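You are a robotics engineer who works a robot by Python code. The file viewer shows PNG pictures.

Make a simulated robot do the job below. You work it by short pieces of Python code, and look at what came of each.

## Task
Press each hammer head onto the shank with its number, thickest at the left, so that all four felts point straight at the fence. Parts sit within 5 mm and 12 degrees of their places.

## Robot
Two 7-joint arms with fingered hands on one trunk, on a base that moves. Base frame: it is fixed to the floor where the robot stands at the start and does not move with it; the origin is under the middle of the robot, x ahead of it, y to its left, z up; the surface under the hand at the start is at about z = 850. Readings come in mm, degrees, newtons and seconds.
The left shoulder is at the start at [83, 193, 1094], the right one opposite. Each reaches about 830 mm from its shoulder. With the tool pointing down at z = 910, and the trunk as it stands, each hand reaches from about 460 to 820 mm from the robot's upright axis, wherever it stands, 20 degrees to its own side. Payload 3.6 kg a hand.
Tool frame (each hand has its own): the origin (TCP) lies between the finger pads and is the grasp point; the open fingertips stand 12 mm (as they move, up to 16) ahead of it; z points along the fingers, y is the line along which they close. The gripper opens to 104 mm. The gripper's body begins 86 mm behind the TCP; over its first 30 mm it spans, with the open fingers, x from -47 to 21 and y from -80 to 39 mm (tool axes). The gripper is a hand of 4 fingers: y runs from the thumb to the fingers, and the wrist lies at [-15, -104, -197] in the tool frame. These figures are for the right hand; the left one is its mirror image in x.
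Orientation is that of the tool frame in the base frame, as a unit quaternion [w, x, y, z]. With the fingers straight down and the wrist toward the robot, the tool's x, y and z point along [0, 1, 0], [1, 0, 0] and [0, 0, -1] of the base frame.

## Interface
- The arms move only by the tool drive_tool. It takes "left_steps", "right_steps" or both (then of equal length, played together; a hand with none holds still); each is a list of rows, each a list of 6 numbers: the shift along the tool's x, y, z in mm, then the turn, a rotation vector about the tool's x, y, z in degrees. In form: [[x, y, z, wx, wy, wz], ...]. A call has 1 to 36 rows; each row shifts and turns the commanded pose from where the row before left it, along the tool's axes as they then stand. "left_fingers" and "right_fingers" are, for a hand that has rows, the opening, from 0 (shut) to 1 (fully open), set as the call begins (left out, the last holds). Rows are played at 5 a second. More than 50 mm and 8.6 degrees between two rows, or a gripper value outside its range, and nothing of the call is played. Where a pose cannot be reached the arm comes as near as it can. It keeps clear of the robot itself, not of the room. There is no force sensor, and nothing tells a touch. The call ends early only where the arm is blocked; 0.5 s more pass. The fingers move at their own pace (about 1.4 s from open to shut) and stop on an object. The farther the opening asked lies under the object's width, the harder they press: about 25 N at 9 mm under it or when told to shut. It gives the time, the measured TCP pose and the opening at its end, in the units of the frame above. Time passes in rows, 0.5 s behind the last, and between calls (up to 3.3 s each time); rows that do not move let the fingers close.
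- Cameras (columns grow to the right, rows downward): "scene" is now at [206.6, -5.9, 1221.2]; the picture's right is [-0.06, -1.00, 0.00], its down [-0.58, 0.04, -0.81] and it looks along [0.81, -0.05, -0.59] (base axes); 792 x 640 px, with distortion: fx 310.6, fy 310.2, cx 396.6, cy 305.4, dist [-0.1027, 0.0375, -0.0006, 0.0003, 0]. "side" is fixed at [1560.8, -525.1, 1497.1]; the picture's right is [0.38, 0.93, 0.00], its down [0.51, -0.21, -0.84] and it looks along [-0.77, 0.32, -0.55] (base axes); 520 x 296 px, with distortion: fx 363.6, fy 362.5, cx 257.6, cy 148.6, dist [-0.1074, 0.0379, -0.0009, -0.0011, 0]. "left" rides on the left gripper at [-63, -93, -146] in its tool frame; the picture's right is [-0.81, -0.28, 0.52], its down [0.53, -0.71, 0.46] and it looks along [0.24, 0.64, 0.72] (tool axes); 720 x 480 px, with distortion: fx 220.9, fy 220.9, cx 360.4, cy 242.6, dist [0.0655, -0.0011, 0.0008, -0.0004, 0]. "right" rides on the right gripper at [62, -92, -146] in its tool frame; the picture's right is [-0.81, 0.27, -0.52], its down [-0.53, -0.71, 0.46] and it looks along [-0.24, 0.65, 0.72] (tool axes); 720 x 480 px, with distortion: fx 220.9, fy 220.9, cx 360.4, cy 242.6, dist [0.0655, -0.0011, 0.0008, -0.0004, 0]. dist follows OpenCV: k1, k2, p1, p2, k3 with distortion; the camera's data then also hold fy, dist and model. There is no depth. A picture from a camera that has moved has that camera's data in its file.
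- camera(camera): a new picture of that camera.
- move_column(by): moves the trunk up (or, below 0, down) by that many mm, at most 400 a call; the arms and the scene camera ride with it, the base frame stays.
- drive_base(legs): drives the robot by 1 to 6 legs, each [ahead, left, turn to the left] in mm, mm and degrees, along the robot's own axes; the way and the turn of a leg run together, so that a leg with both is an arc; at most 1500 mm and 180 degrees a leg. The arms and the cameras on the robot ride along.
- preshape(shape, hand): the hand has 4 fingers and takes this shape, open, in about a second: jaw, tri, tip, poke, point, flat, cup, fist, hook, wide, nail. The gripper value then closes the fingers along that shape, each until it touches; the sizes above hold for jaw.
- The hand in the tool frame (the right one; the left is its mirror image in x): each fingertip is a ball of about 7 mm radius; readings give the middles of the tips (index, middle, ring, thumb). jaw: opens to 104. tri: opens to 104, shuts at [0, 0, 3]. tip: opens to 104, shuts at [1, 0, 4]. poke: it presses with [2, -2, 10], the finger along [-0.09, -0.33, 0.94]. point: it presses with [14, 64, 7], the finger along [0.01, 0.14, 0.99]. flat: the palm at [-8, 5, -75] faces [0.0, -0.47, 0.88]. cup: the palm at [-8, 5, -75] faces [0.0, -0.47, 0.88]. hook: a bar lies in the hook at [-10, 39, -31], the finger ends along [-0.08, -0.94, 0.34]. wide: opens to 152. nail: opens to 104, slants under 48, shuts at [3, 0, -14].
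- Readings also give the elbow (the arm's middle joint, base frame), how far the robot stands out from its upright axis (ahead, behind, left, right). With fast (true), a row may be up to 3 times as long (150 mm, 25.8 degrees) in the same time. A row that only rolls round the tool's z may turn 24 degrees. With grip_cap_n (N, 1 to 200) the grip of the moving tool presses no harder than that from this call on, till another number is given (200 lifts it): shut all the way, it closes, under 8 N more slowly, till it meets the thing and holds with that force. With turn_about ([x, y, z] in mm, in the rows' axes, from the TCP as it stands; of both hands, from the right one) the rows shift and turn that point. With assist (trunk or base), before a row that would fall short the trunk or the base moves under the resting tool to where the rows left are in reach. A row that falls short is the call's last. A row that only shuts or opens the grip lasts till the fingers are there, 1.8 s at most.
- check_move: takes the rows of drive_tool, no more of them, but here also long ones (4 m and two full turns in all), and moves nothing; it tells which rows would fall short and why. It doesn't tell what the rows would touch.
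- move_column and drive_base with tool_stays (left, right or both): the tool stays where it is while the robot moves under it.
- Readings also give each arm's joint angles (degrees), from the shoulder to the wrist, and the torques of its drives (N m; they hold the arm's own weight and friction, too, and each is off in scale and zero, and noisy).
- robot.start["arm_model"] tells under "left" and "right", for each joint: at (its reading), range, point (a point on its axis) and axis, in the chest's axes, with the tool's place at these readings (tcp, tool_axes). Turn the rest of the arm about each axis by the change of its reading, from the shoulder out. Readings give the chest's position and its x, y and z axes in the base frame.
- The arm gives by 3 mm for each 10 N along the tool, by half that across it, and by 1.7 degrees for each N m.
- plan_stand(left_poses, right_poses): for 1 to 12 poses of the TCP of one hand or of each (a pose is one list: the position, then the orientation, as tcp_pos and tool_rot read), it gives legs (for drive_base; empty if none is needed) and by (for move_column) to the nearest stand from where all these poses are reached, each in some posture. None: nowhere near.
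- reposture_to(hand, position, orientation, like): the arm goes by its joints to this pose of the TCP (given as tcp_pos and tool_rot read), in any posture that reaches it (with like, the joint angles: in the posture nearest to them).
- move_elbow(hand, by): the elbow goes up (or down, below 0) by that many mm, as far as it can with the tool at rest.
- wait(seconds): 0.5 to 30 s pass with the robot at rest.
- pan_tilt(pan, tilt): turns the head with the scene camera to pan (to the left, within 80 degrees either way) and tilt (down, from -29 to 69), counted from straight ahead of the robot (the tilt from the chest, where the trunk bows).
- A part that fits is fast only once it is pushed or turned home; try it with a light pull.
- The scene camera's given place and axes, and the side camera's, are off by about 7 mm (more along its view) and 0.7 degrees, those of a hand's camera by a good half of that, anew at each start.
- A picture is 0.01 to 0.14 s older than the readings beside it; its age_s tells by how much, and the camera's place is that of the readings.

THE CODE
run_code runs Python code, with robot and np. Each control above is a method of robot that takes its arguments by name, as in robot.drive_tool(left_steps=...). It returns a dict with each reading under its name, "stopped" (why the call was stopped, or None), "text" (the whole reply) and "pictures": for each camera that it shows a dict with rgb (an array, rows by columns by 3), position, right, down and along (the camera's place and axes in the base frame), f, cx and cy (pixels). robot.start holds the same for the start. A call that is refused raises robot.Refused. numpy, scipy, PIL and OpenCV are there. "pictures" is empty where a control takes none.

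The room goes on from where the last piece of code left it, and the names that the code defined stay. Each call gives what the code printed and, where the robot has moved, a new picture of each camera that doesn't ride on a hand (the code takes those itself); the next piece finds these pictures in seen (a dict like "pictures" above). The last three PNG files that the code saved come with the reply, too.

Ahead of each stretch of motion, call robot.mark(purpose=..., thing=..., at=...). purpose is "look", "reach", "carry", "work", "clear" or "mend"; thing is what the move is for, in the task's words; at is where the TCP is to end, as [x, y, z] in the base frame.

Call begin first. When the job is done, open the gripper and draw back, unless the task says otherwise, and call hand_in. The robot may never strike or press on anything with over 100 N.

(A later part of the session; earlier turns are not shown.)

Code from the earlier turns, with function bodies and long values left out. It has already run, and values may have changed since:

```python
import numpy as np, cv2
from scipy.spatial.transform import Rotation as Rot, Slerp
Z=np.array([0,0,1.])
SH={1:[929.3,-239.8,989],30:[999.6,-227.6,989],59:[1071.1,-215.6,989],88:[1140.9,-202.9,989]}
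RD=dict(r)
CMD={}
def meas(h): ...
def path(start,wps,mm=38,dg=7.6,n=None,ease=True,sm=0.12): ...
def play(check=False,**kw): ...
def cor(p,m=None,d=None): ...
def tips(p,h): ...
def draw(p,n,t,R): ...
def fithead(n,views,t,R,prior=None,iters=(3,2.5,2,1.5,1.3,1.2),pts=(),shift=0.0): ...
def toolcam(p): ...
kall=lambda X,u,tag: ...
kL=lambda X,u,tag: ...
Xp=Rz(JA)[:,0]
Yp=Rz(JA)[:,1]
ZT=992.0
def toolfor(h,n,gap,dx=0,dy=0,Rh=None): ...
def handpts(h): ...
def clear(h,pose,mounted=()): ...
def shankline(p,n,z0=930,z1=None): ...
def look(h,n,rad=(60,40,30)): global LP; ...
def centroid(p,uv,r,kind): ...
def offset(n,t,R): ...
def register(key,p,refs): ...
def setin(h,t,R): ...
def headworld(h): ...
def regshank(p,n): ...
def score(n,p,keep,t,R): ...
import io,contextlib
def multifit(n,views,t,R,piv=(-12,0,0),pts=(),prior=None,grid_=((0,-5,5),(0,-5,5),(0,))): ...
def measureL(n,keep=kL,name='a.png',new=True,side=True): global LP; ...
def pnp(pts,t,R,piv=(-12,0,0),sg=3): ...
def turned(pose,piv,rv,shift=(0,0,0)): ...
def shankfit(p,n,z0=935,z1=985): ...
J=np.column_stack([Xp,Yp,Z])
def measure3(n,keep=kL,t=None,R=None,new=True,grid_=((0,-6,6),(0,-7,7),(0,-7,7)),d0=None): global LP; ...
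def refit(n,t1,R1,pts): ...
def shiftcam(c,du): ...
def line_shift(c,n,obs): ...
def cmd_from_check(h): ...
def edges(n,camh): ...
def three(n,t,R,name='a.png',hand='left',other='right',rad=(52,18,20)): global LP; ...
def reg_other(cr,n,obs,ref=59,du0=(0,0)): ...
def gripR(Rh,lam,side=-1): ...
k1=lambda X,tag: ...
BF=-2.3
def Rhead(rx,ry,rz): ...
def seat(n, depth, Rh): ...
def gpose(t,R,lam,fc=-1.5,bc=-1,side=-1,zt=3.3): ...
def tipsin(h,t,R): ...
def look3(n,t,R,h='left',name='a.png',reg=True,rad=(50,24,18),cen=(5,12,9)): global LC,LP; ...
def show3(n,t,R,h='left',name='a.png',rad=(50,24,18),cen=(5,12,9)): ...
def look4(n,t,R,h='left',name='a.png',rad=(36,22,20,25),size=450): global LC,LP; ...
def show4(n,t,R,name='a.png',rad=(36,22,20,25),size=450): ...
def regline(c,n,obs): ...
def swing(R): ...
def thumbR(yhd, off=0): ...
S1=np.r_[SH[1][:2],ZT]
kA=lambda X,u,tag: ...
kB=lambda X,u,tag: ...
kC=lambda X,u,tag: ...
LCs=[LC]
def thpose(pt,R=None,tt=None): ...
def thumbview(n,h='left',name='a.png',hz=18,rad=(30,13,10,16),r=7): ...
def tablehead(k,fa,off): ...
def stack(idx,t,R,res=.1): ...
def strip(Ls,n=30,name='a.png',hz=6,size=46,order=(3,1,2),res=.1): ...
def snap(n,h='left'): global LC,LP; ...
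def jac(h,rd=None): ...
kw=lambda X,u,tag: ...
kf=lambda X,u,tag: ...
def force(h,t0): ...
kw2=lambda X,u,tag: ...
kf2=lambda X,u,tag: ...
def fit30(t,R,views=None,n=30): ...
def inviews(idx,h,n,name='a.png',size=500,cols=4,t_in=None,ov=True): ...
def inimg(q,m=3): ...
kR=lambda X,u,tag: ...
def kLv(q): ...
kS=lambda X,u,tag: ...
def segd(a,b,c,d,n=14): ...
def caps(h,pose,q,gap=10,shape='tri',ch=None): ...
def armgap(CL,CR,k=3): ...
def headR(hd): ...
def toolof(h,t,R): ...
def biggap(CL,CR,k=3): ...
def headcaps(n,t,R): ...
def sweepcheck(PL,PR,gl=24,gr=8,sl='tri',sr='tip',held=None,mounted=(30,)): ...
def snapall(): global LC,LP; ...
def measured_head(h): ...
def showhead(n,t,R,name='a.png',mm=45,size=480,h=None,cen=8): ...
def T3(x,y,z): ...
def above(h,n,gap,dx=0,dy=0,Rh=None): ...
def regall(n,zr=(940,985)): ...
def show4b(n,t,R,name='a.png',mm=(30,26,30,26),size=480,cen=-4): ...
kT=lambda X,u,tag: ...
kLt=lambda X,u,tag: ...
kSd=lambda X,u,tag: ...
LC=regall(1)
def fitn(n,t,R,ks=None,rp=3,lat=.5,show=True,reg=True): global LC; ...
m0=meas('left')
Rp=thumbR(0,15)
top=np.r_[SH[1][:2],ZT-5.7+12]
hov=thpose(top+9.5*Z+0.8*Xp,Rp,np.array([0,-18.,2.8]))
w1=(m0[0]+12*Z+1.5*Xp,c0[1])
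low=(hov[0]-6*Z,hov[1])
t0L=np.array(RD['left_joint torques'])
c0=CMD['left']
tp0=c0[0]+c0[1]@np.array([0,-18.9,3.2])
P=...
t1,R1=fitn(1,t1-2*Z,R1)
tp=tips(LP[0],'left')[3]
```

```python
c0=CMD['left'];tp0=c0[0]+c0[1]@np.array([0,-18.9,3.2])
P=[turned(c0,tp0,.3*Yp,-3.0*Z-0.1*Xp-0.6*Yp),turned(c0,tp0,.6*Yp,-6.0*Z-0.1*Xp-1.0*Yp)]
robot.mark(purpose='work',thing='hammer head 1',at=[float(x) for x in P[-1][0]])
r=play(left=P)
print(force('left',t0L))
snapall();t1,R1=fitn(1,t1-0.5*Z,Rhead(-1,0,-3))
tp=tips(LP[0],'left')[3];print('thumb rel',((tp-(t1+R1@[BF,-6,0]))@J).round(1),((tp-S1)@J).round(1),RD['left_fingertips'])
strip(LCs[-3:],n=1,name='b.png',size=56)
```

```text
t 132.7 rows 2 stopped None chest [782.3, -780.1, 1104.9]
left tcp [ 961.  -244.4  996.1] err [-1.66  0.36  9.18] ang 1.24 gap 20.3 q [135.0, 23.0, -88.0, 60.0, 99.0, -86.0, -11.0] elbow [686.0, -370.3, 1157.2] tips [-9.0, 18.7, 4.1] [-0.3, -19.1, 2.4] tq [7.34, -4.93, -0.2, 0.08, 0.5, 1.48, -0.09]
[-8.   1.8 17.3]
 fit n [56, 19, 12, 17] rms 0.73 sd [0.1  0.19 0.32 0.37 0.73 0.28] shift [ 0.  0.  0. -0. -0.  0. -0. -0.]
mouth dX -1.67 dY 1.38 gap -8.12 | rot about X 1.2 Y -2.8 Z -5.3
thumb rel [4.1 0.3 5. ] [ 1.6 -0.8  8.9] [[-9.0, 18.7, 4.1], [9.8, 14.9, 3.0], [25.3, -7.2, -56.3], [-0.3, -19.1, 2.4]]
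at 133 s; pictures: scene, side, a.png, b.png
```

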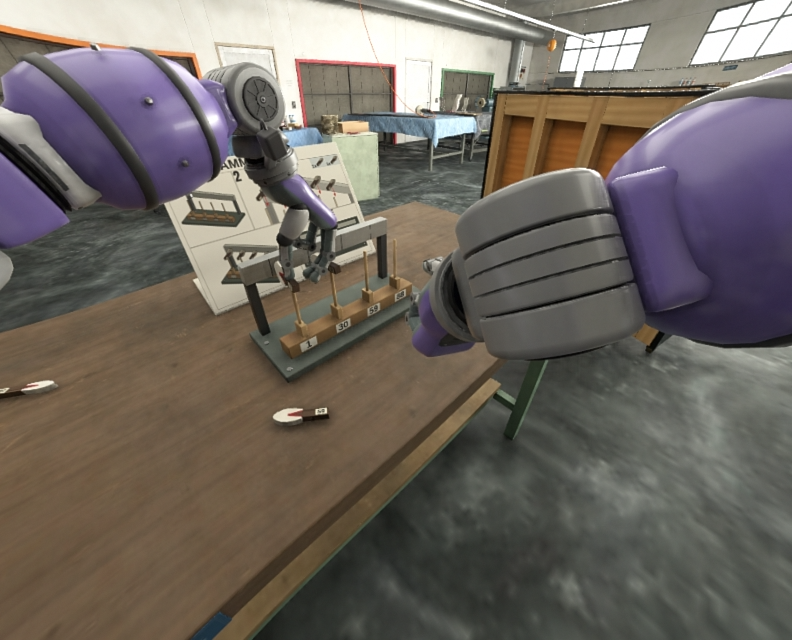

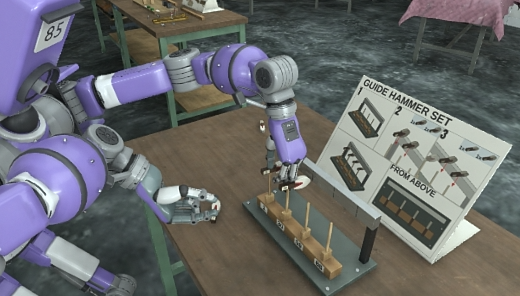

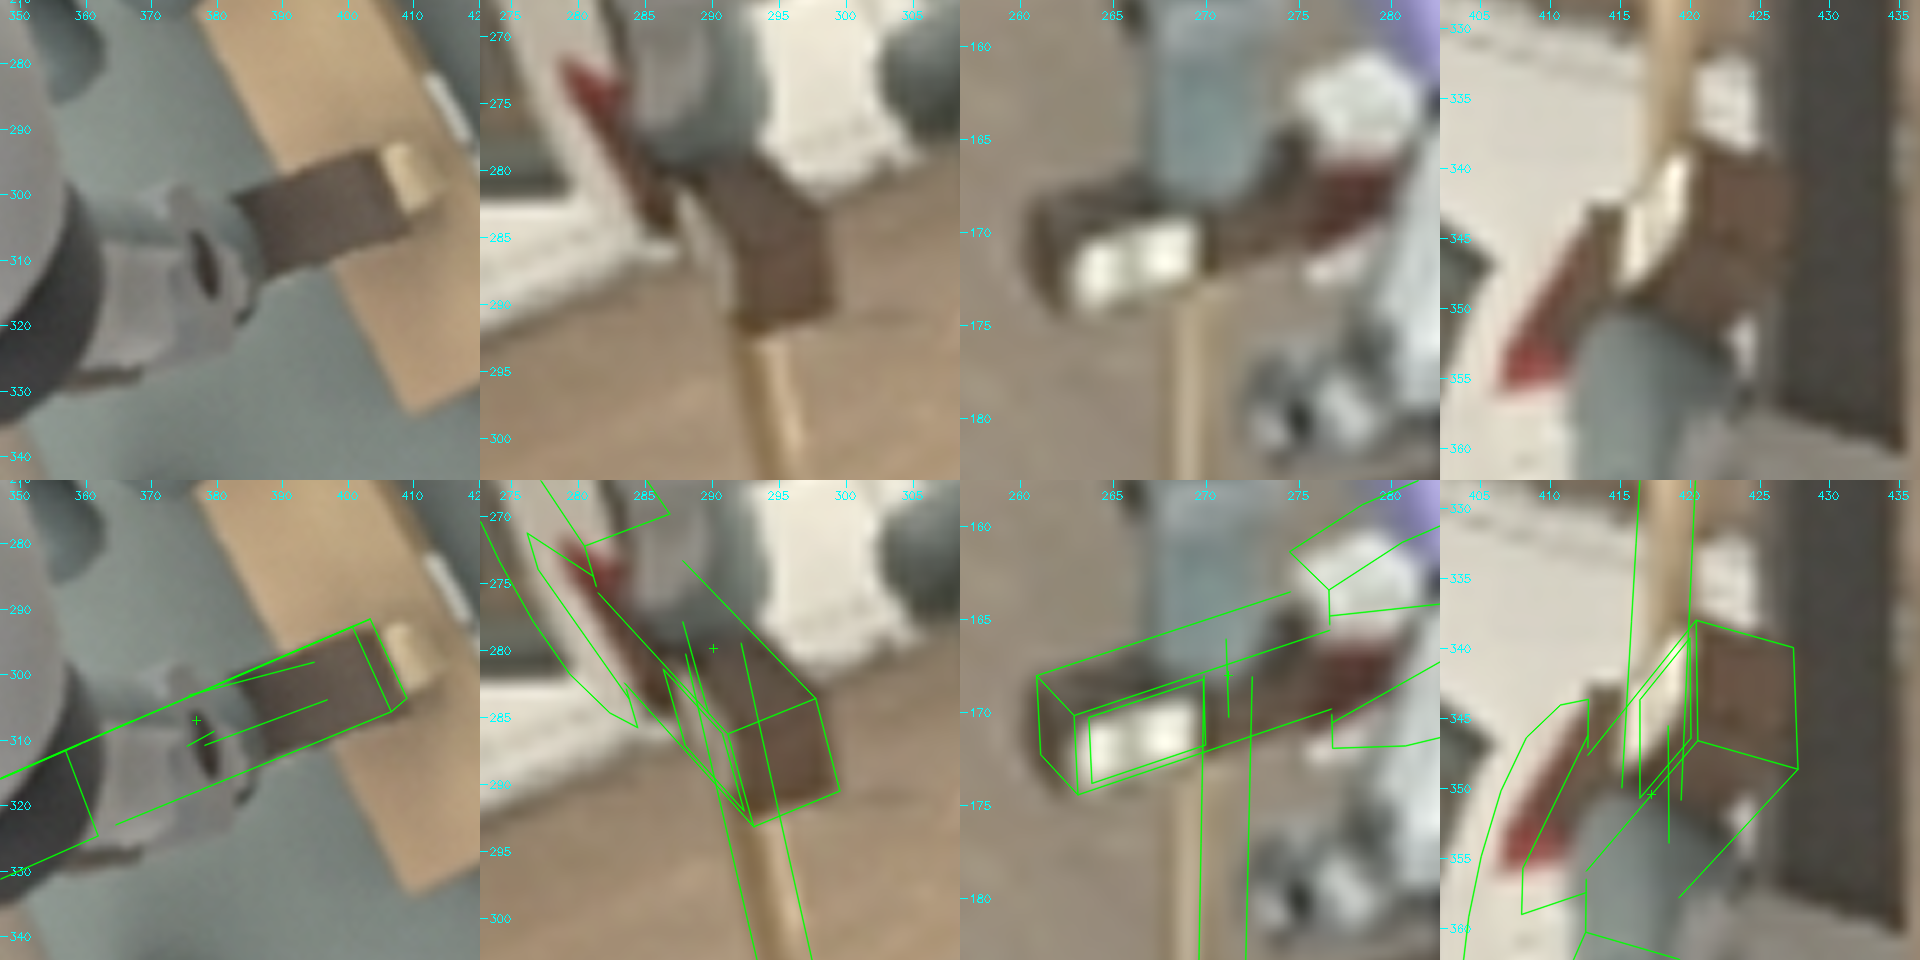

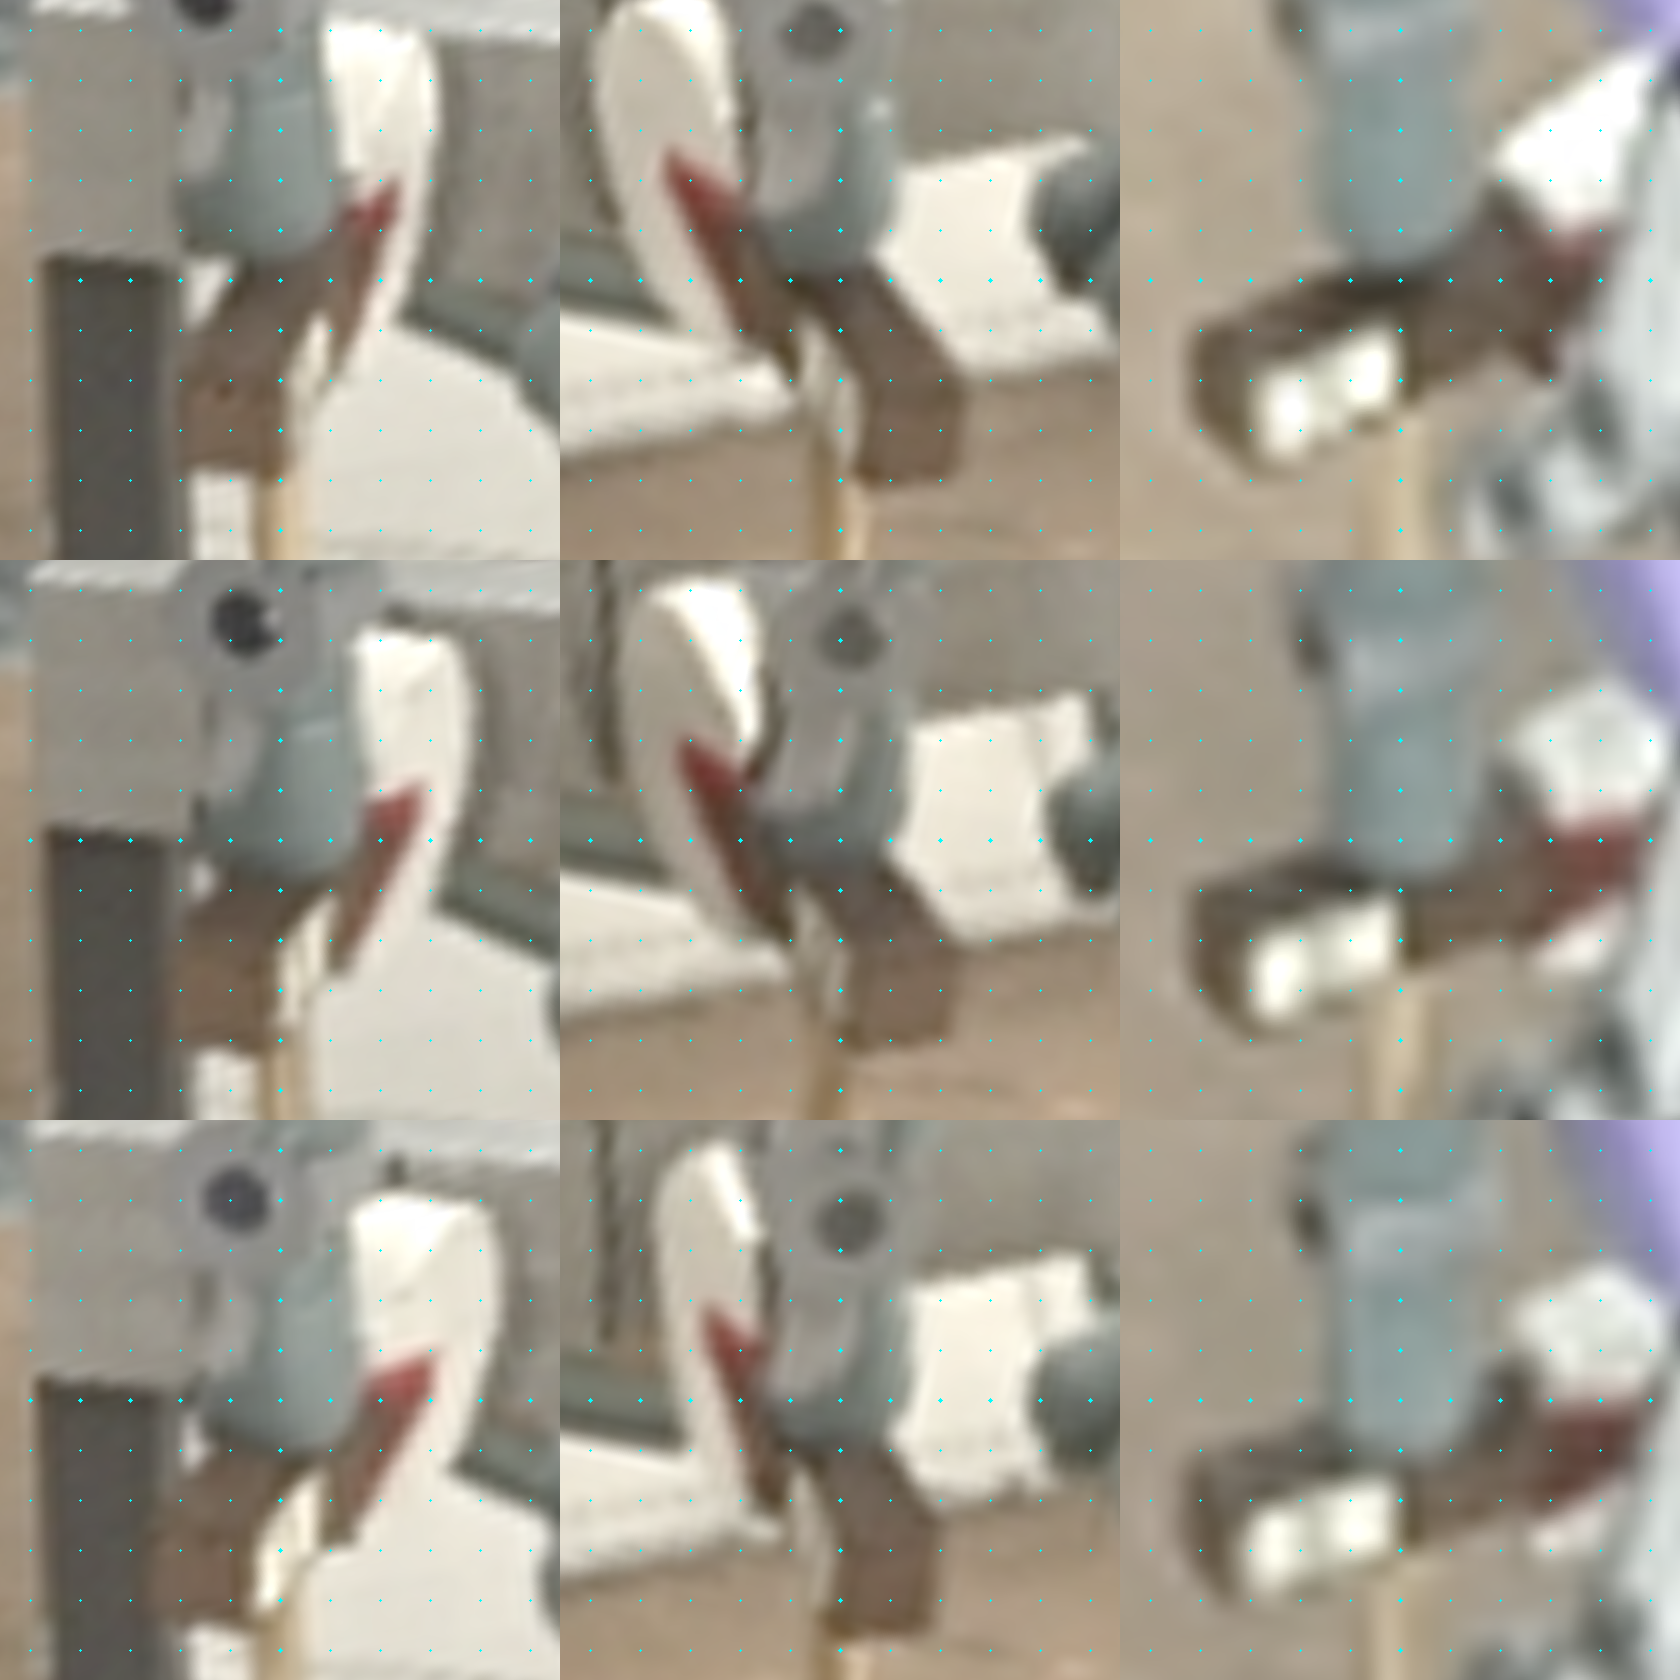

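```python
best_=[]
for pit,rol,yw,dep in [(0,6,-6,9),(-2,9,-6,8.5),(0,3,-8,9)]:
    R0=Rhead(pit,rol,yw);t,R=fitn(1,seat(1,dep,R0),R0,rp=5,lat=.8,show=False,reg=False)
    s=sum(score(1,c,k,t,R) for c,k in zip(LC,(kLt,kT,kSd,kT)));print(s);best_.append((s,t,R))
s,t1,R1=max(best_,key=lambda x:x[0]);show4b(1,t1,R1)
```

```text
fit n [68, 19, 12, 8] rms 0.60 sd [0.07 0.18 0.31 0.32 0.68 0.13] shift [ 0.  0.  0. -0.  0.  0.  0. -0.]
mouth dX -2.08 dY 1.11 gap -7.52 | rot about X 1.3 Y 2.2 Z -8.0
71.14438420235379
 fit n [68, 19, 12, 7] rms 0.62 sd [0.07 0.18 0.32 0.32 0.68 0.13] shift [ 0.  0.  0. -0.  0.  0.  0. -0.]
mouth dX -2.09 dY 1.11 gap -7.53 | rot about X 1.3 Y 2.3 Z -8.0
71.29169728254939
 fit n [68, 19, 12, 7] rms 0.61 sd [0.07 0.18 0.31 0.32 0.68 0.13] shift [ 0.  0.  0. -0.  0.  0.  0. -0.]
mouth dX -2.07 dY 1.11 gap -7.54 | rot about X 1.4 Y 2.1 Z -8.0
71.24800397296293
at 133 s; pictures: a.png
```

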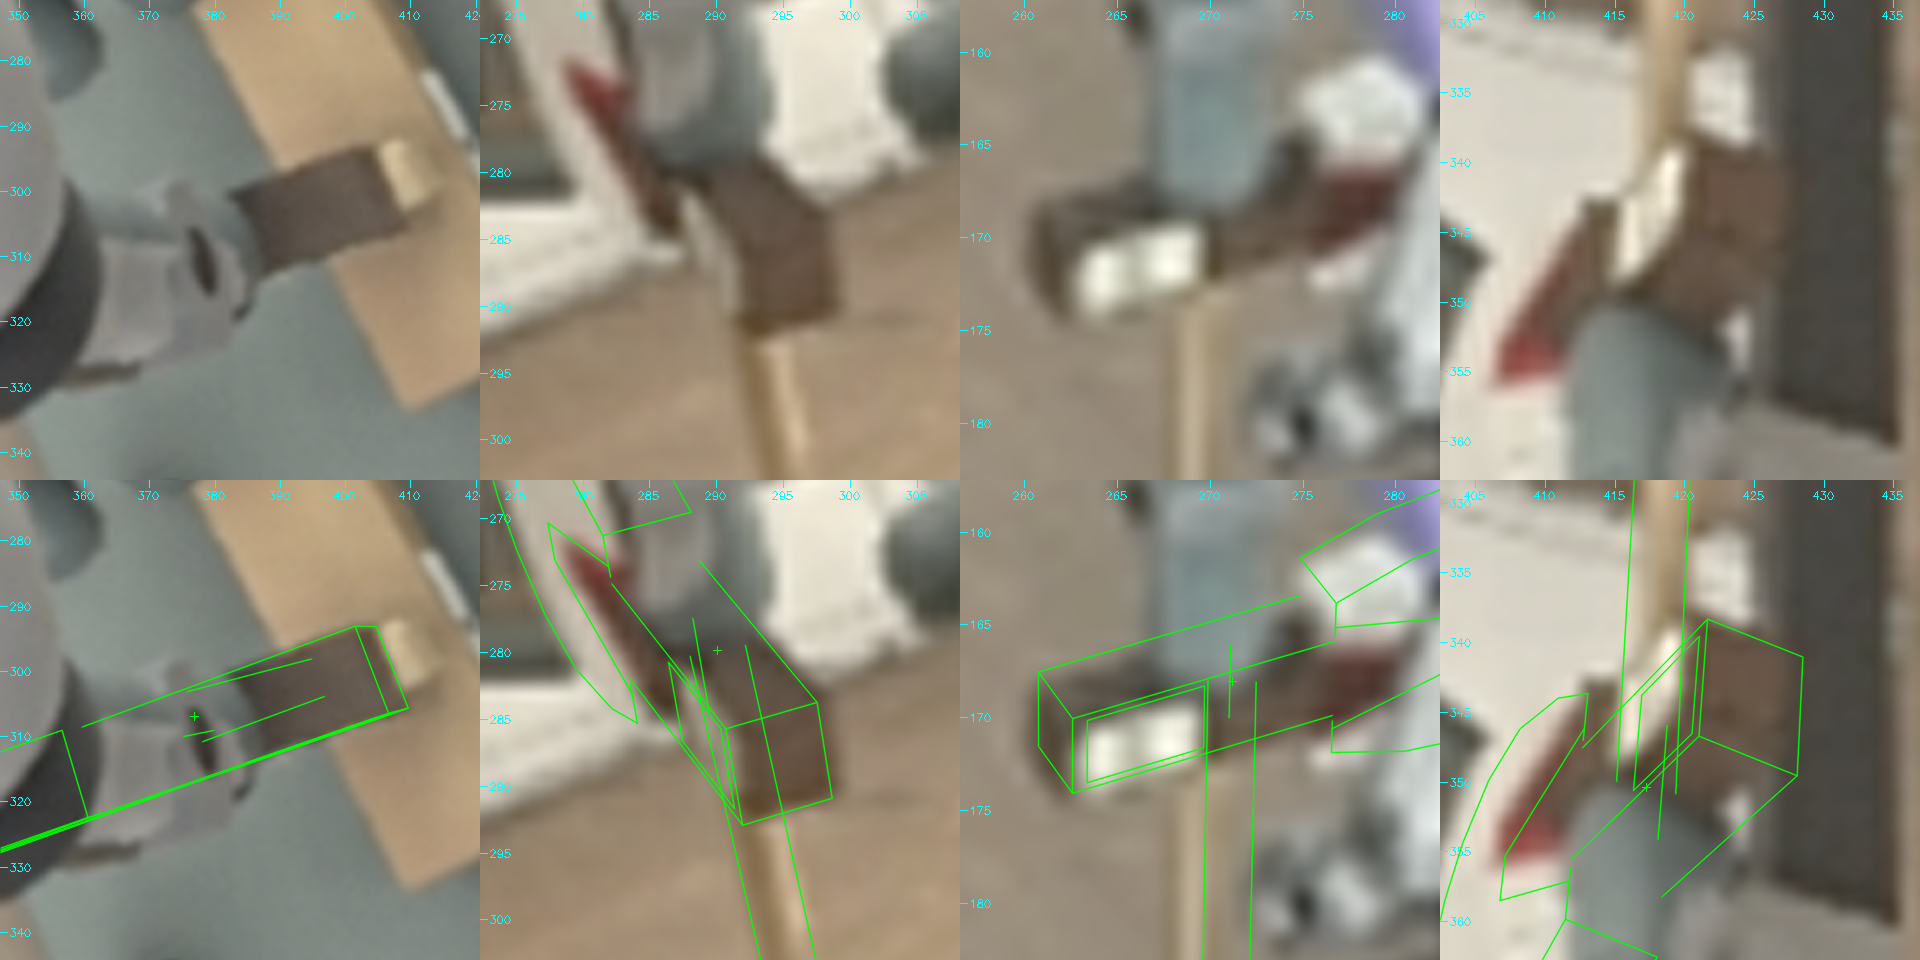

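```python
def fitref(n,t,R,ref=3,use=(0,1,2),shift=1.0,rp=5,lat=.8,show=True,regs=(1,3),ks=None):
    global LC
    ks=ks or (kLt,kT,kSd,kT)
    LC=[cor(p) for p in LP]
    with contextlib.redirect_stdout(io.StringIO()): L2=regall(n,(935,972))
    LC=[L2[i] if i in regs else LC[i] for i in range(4)]
    S_=np.r_[SH[n][:2],ZT];R0=R
    V=[(LC[i],ks[i]) for i in (ref,)+tuple(use)]
    t,R=fithead(n,V,t,R,iters=(2.5,2,1.5,1.2,1.2),shift=shift,prior=lambda t,R:np.r_[np.degrees(Rot.from_matrix(R@R0.T).as_rotvec())/rp,((t+R@[BF,6,0]-S_)@J)[:2]/lat])
    offset(n,t,R)
    if show: show4b(n,t,R)
    return t,R
for pit,rol,yw,dep in [(0,6,-6,9),(-2,9,-6,8.5),(0,3,-8,9)]:
    R0=Rhead(pit,rol,yw);t1,R1=fitref(1,seat(1,dep,R0),R0)
```

```text
fit n [19, 66, 20, 13] rms 0.55 sd [0.32 0.51 0.36 0.43 0.73 0.14] shift [-0.   -0.    1.93  1.84 -0.27 -0.26  0.09  0.17]
mouth dX -0.18 dY 2.10 gap -8.47 | rot about X 2.7 Y 2.2 Z -8.2
 fit n [19, 66, 19, 13] rms 0.56 sd [0.33 0.51 0.36 0.43 0.74 0.14] shift [-0.   -0.    1.95  1.83 -0.22 -0.21  0.15  0.15]
mouth dX -0.20 dY 2.13 gap -8.50 | rot about X 2.8 Y 2.3 Z -8.2
 fit n [19, 66, 19, 13] rms 0.54 sd [0.33 0.51 0.37 0.43 0.72 0.14] shift [-0.   -0.    1.96  1.82 -0.22 -0.26  0.15  0.15]
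mouth dX -0.18 dY 2.12 gap -8.48 | rot about X 2.8 Y 2.1 Z -8.2
at 133 s; pictures: a.png
```

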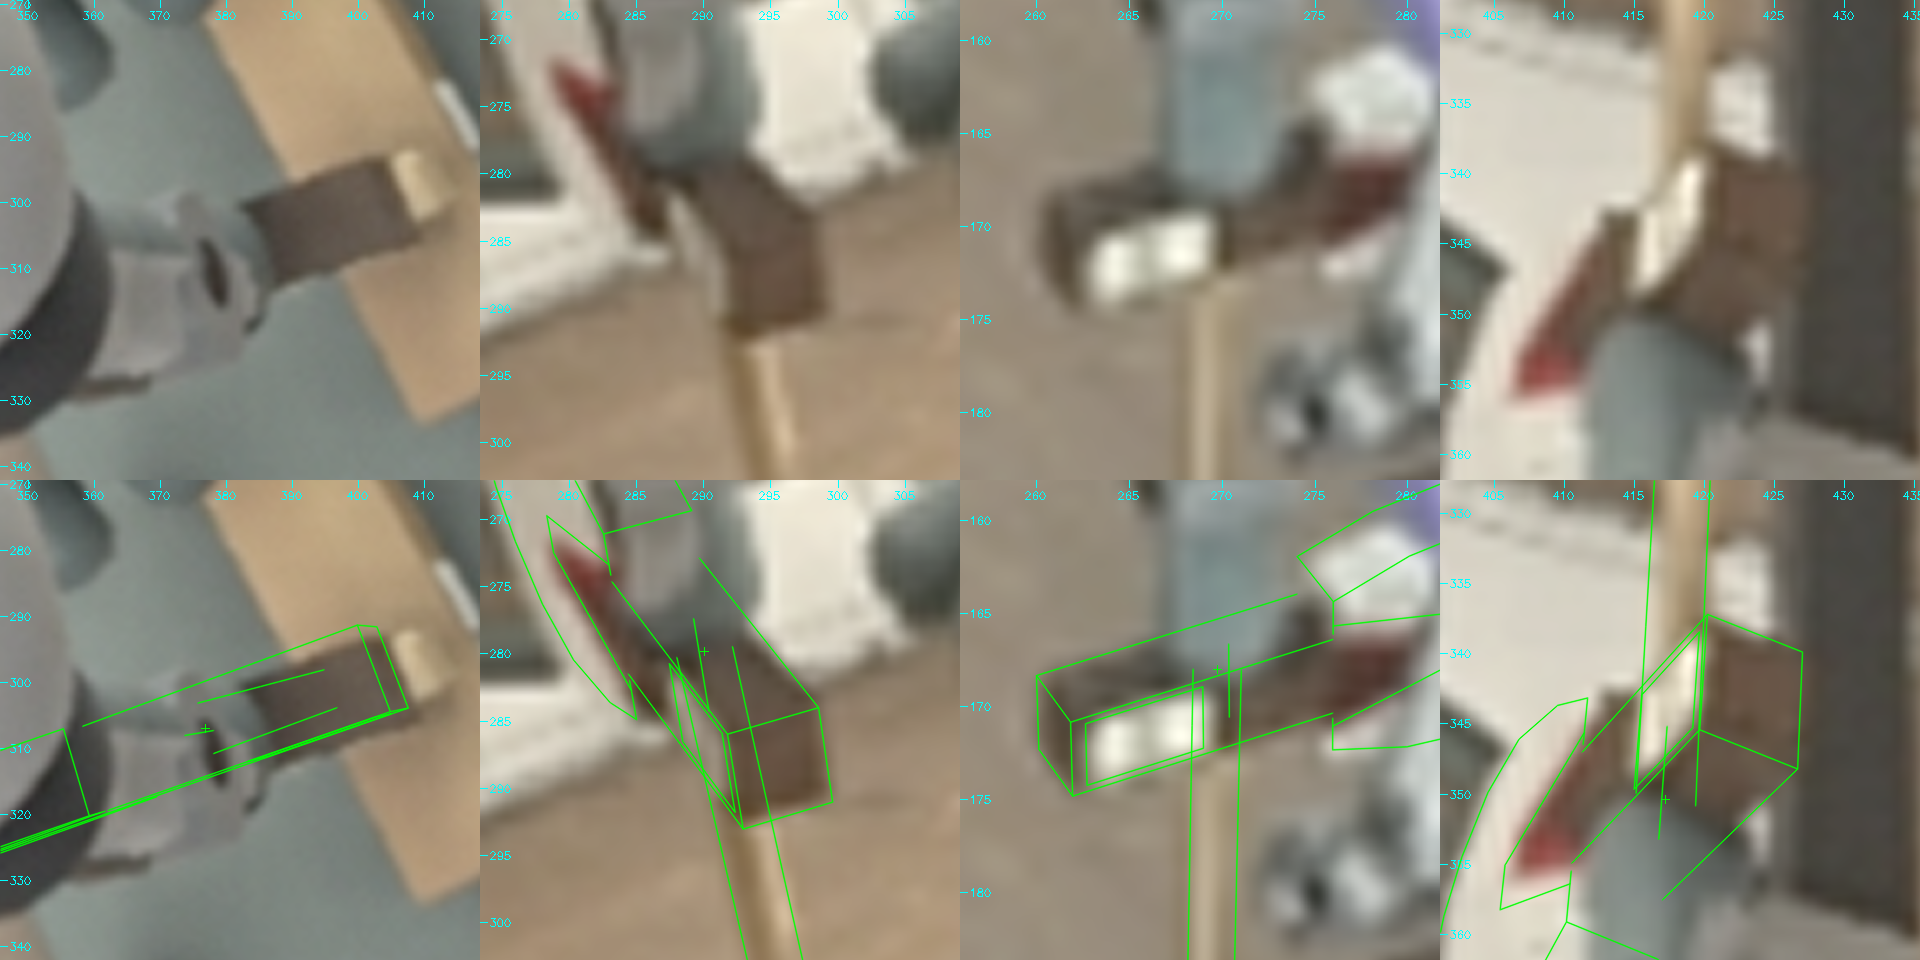

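```python
c0=CMD['left'];tp0=c0[0]+c0[1]@np.array([0,-18.9,3.2])
P=[turned(c0,tp0,3*Z,-.7*Z-1.3*Xp),turned(c0,tp0,6*Z,-1.4*Z-2.5*Xp),turned(c0,tp0,8*Z,-2*Z-3.3*Xp)]
play(left=P,check=True)
robot.mark(purpose='work',thing='hammer head 1',at=[float(x) for x in P[-1][0]])
r=play(left=P)
print(force('left',t0L))
snapall()
for pit,rol,yw,dep in [(0,0,0,9.3),(0,0,-5,9.3)]:
    R0=Rhead(pit,rol,yw);t1,R1=fitref(1,seat(1,dep,R0),R0)
tp=tips(LP[0],'left')[3];print('thumb rel',((tp-(t1+R1@[BF,-6,0]))@J).round(1),((tp-S1)@J).round(1),RD['left_fingertips'])
strip(LCs[-2:],n=1,name='b.png',size=56)
```

```text
every row is in reach
left fingertips at the last pose, as now bent (base frame): [[975.0, -247.0, 975.0], [967.0, -231.0, 977.0], [963.0, -215.0, 1040.0], [940.0, -249.0, 989.0]]
t 133.9 rows 3 stopped None chest [782.7, -780.5, 1104.9]
left tcp [ 958.7 -244.4  995.6] err [-0.06 -1.55 10.68] ang 1.03 gap 21.7 q [136.0, 24.0, -89.0, 62.0, 98.0, -86.0, -3.0] elbow [682.0, -370.0, 1158.1] tips [-9.0, 18.7, 4.1] [1.5, -19.1, 1.5] tq [6.07, -2.98, -1.41, -1.13, -0.26, 1.14, 0.03]
[-6.5 -2.  19.8]
 fit n [19, 58, 20, 14] rms 0.51 sd [0.33 0.51 0.4  0.48 0.76 0.24] shift [-0.   -0.    1.29  1.25  0.09 -0.42  0.19  0.2 ]
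mouth dX -0.23 dY 1.88 gap -8.86 | rot about X 4.2 Y -1.3 Z -3.8
 fit n [18, 57, 20, 12] rms 0.45 sd [0.34 0.5  0.4  0.47 0.75 0.33] shift [-0.   -0.    1.3   1.18  0.15 -0.42  0.11  0.06]
mouth dX 0.25 dY 1.89 gap -8.88 | rot about X 4.2 Y -1.0 Z -5.7
thumb rel [-0.1  0.3  6.3] [-0.4 -1.   9.2] [[-9.0, 18.7, 4.1], [7.8, 20.3, 5.0], [25.3, -7.2, -56.3], [1.5, -19.1, 1.5]]
at 134 s; pictures: scene, side, a.png, b.png
```

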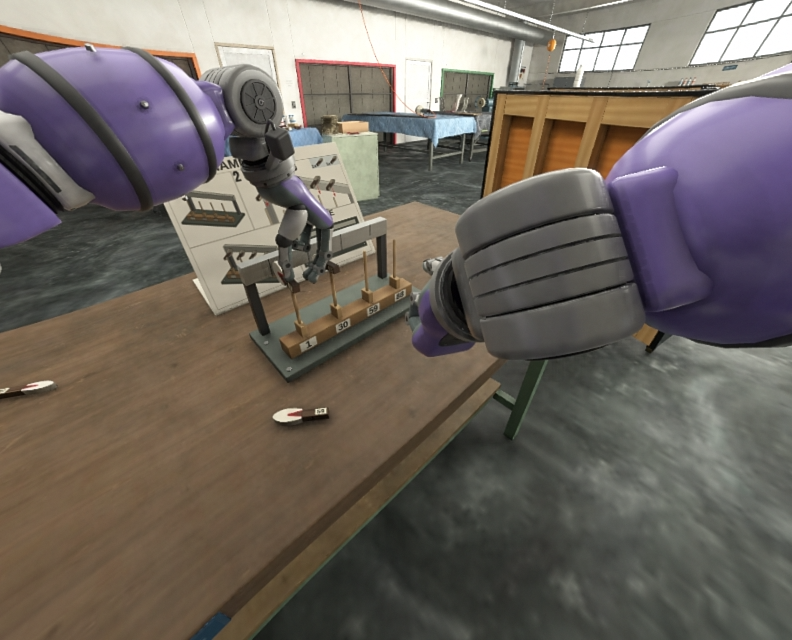

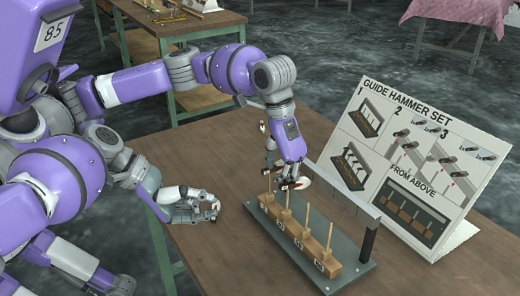

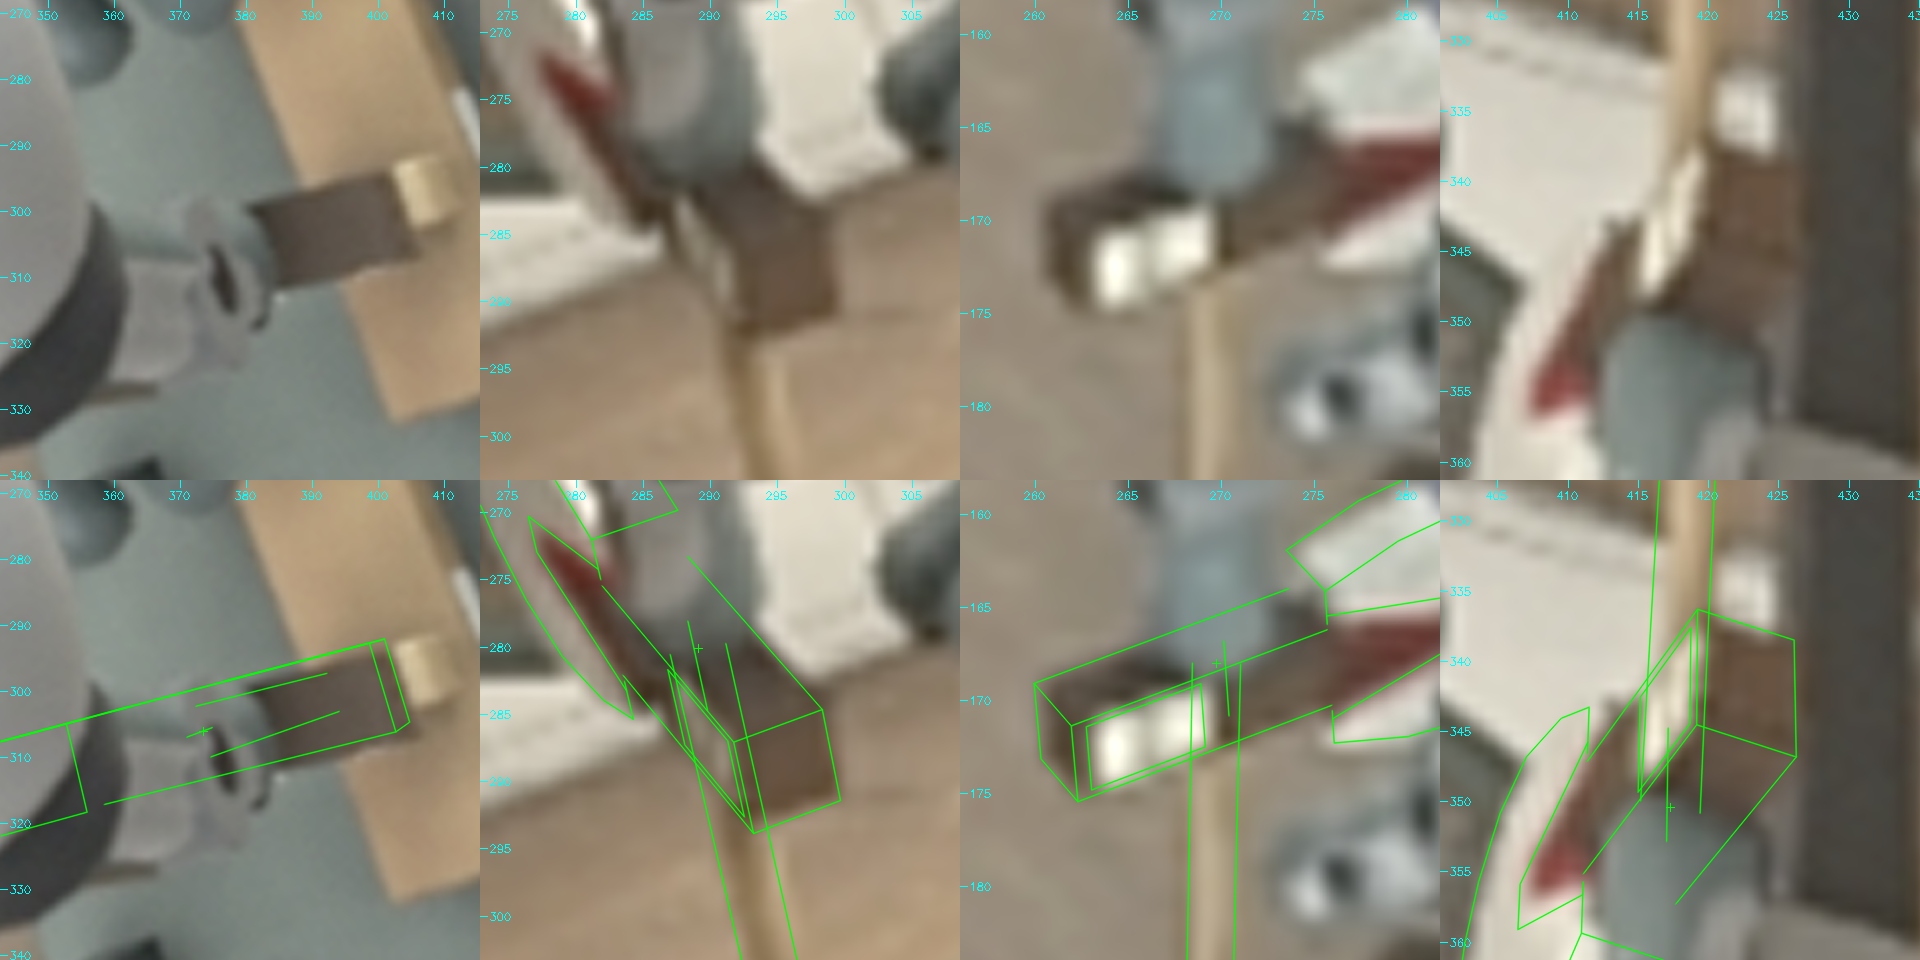

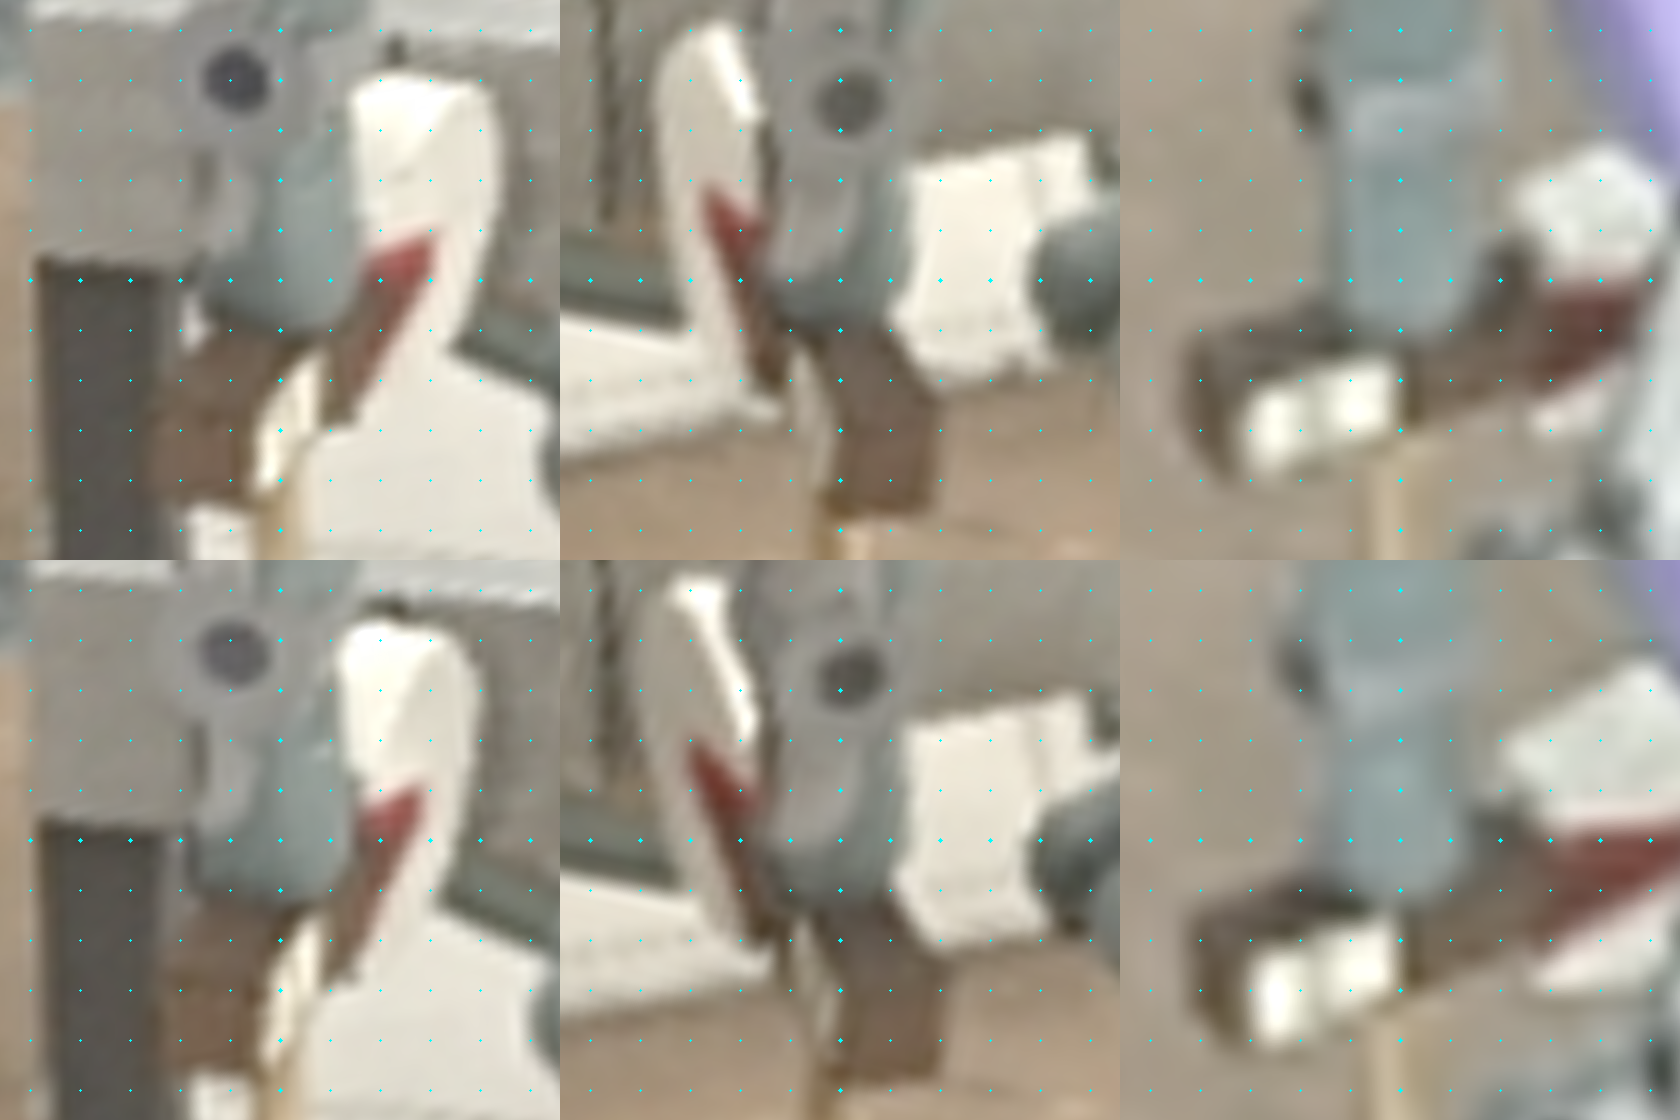

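```python
c0=CMD['left'];tp0=c0[0]+c0[1]@np.array([0,-18.9,3.2])
P=[turned(c0,tp0,4*Z,-1*Z-.4*Xp+.5*Yp),turned(c0,tp0,8*Z,-2*Z-.8*Xp+1*Yp)]
robot.mark(purpose='work',thing='hammer head 1',at=[float(x) for x in P[-1][0]])
r=play(left=P)
print(force('left',t0L))
snapall()
for pit,rol,yw,dep in [(0,0,2,9.3),(0,0,-3,9.3)]:
    R0=Rhead(pit,rol,yw);t1,R1=fitref(1,seat(1,dep,R0),R0)
tp=tips(LP[0],'left')[3];print('thumb rel',((tp-(t1+R1@[BF,-6,0]))@J).round(1),((tp-S1)@J).round(1),RD['left_fingertips'])
strip(LCs[-2:],n=1,name='b.png',size=56)
```

```text
t 134.9 rows 2 stopped None chest [782.1, -781.3, 1105.6]
left tcp [ 956.8 -239.9  994.5] err [ 0.02 -0.29 11.58] ang 0.63 gap 21.0 q [136.0, 24.0, -89.0, 62.0, 96.0, -86.0, 5.0] elbow [678.4, -366.8, 1160.0] tips [-9.0, 18.7, 4.1] [0.1, -18.1, 3.7] tq [4.97, -3.4, -1.91, 0.16, 0.43, 0.4, 0.02]
[-3.4  1.9 21. ]
 fit n [16, 52, 23, 14] rms 0.49 sd [0.37 0.5  0.38 0.55 0.69 0.76] shift [-0.   -0.    1.55  1.37 -0.61 -0.18  0.14  0.14]
mouth dX -0.13 dY 2.16 gap -8.88 | rot about X 5.1 Y 0.0 Z -1.8
 fit n [16, 54, 20, 13] rms 0.48 sd [0.32 0.5  0.41 0.61 0.69 0.34] shift [-0.   -0.    1.28  1.29 -0.49 -0.2   0.1   0.23]
mouth dX -0.32 dY 2.00 gap -10.69 | rot about X 0.3 Y -0.0 Z -1.5
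thumb rel [-0.2  0.3  4.5] [-0.6 -0.   5.8] [[-9.0, 18.7, 4.1], [8.5, 17.9, 4.1], [25.3, -7.2, -56.3], [0.1, -18.1, 3.7]]
at 135 s; pictures: scene, side, a.png, b.png
```

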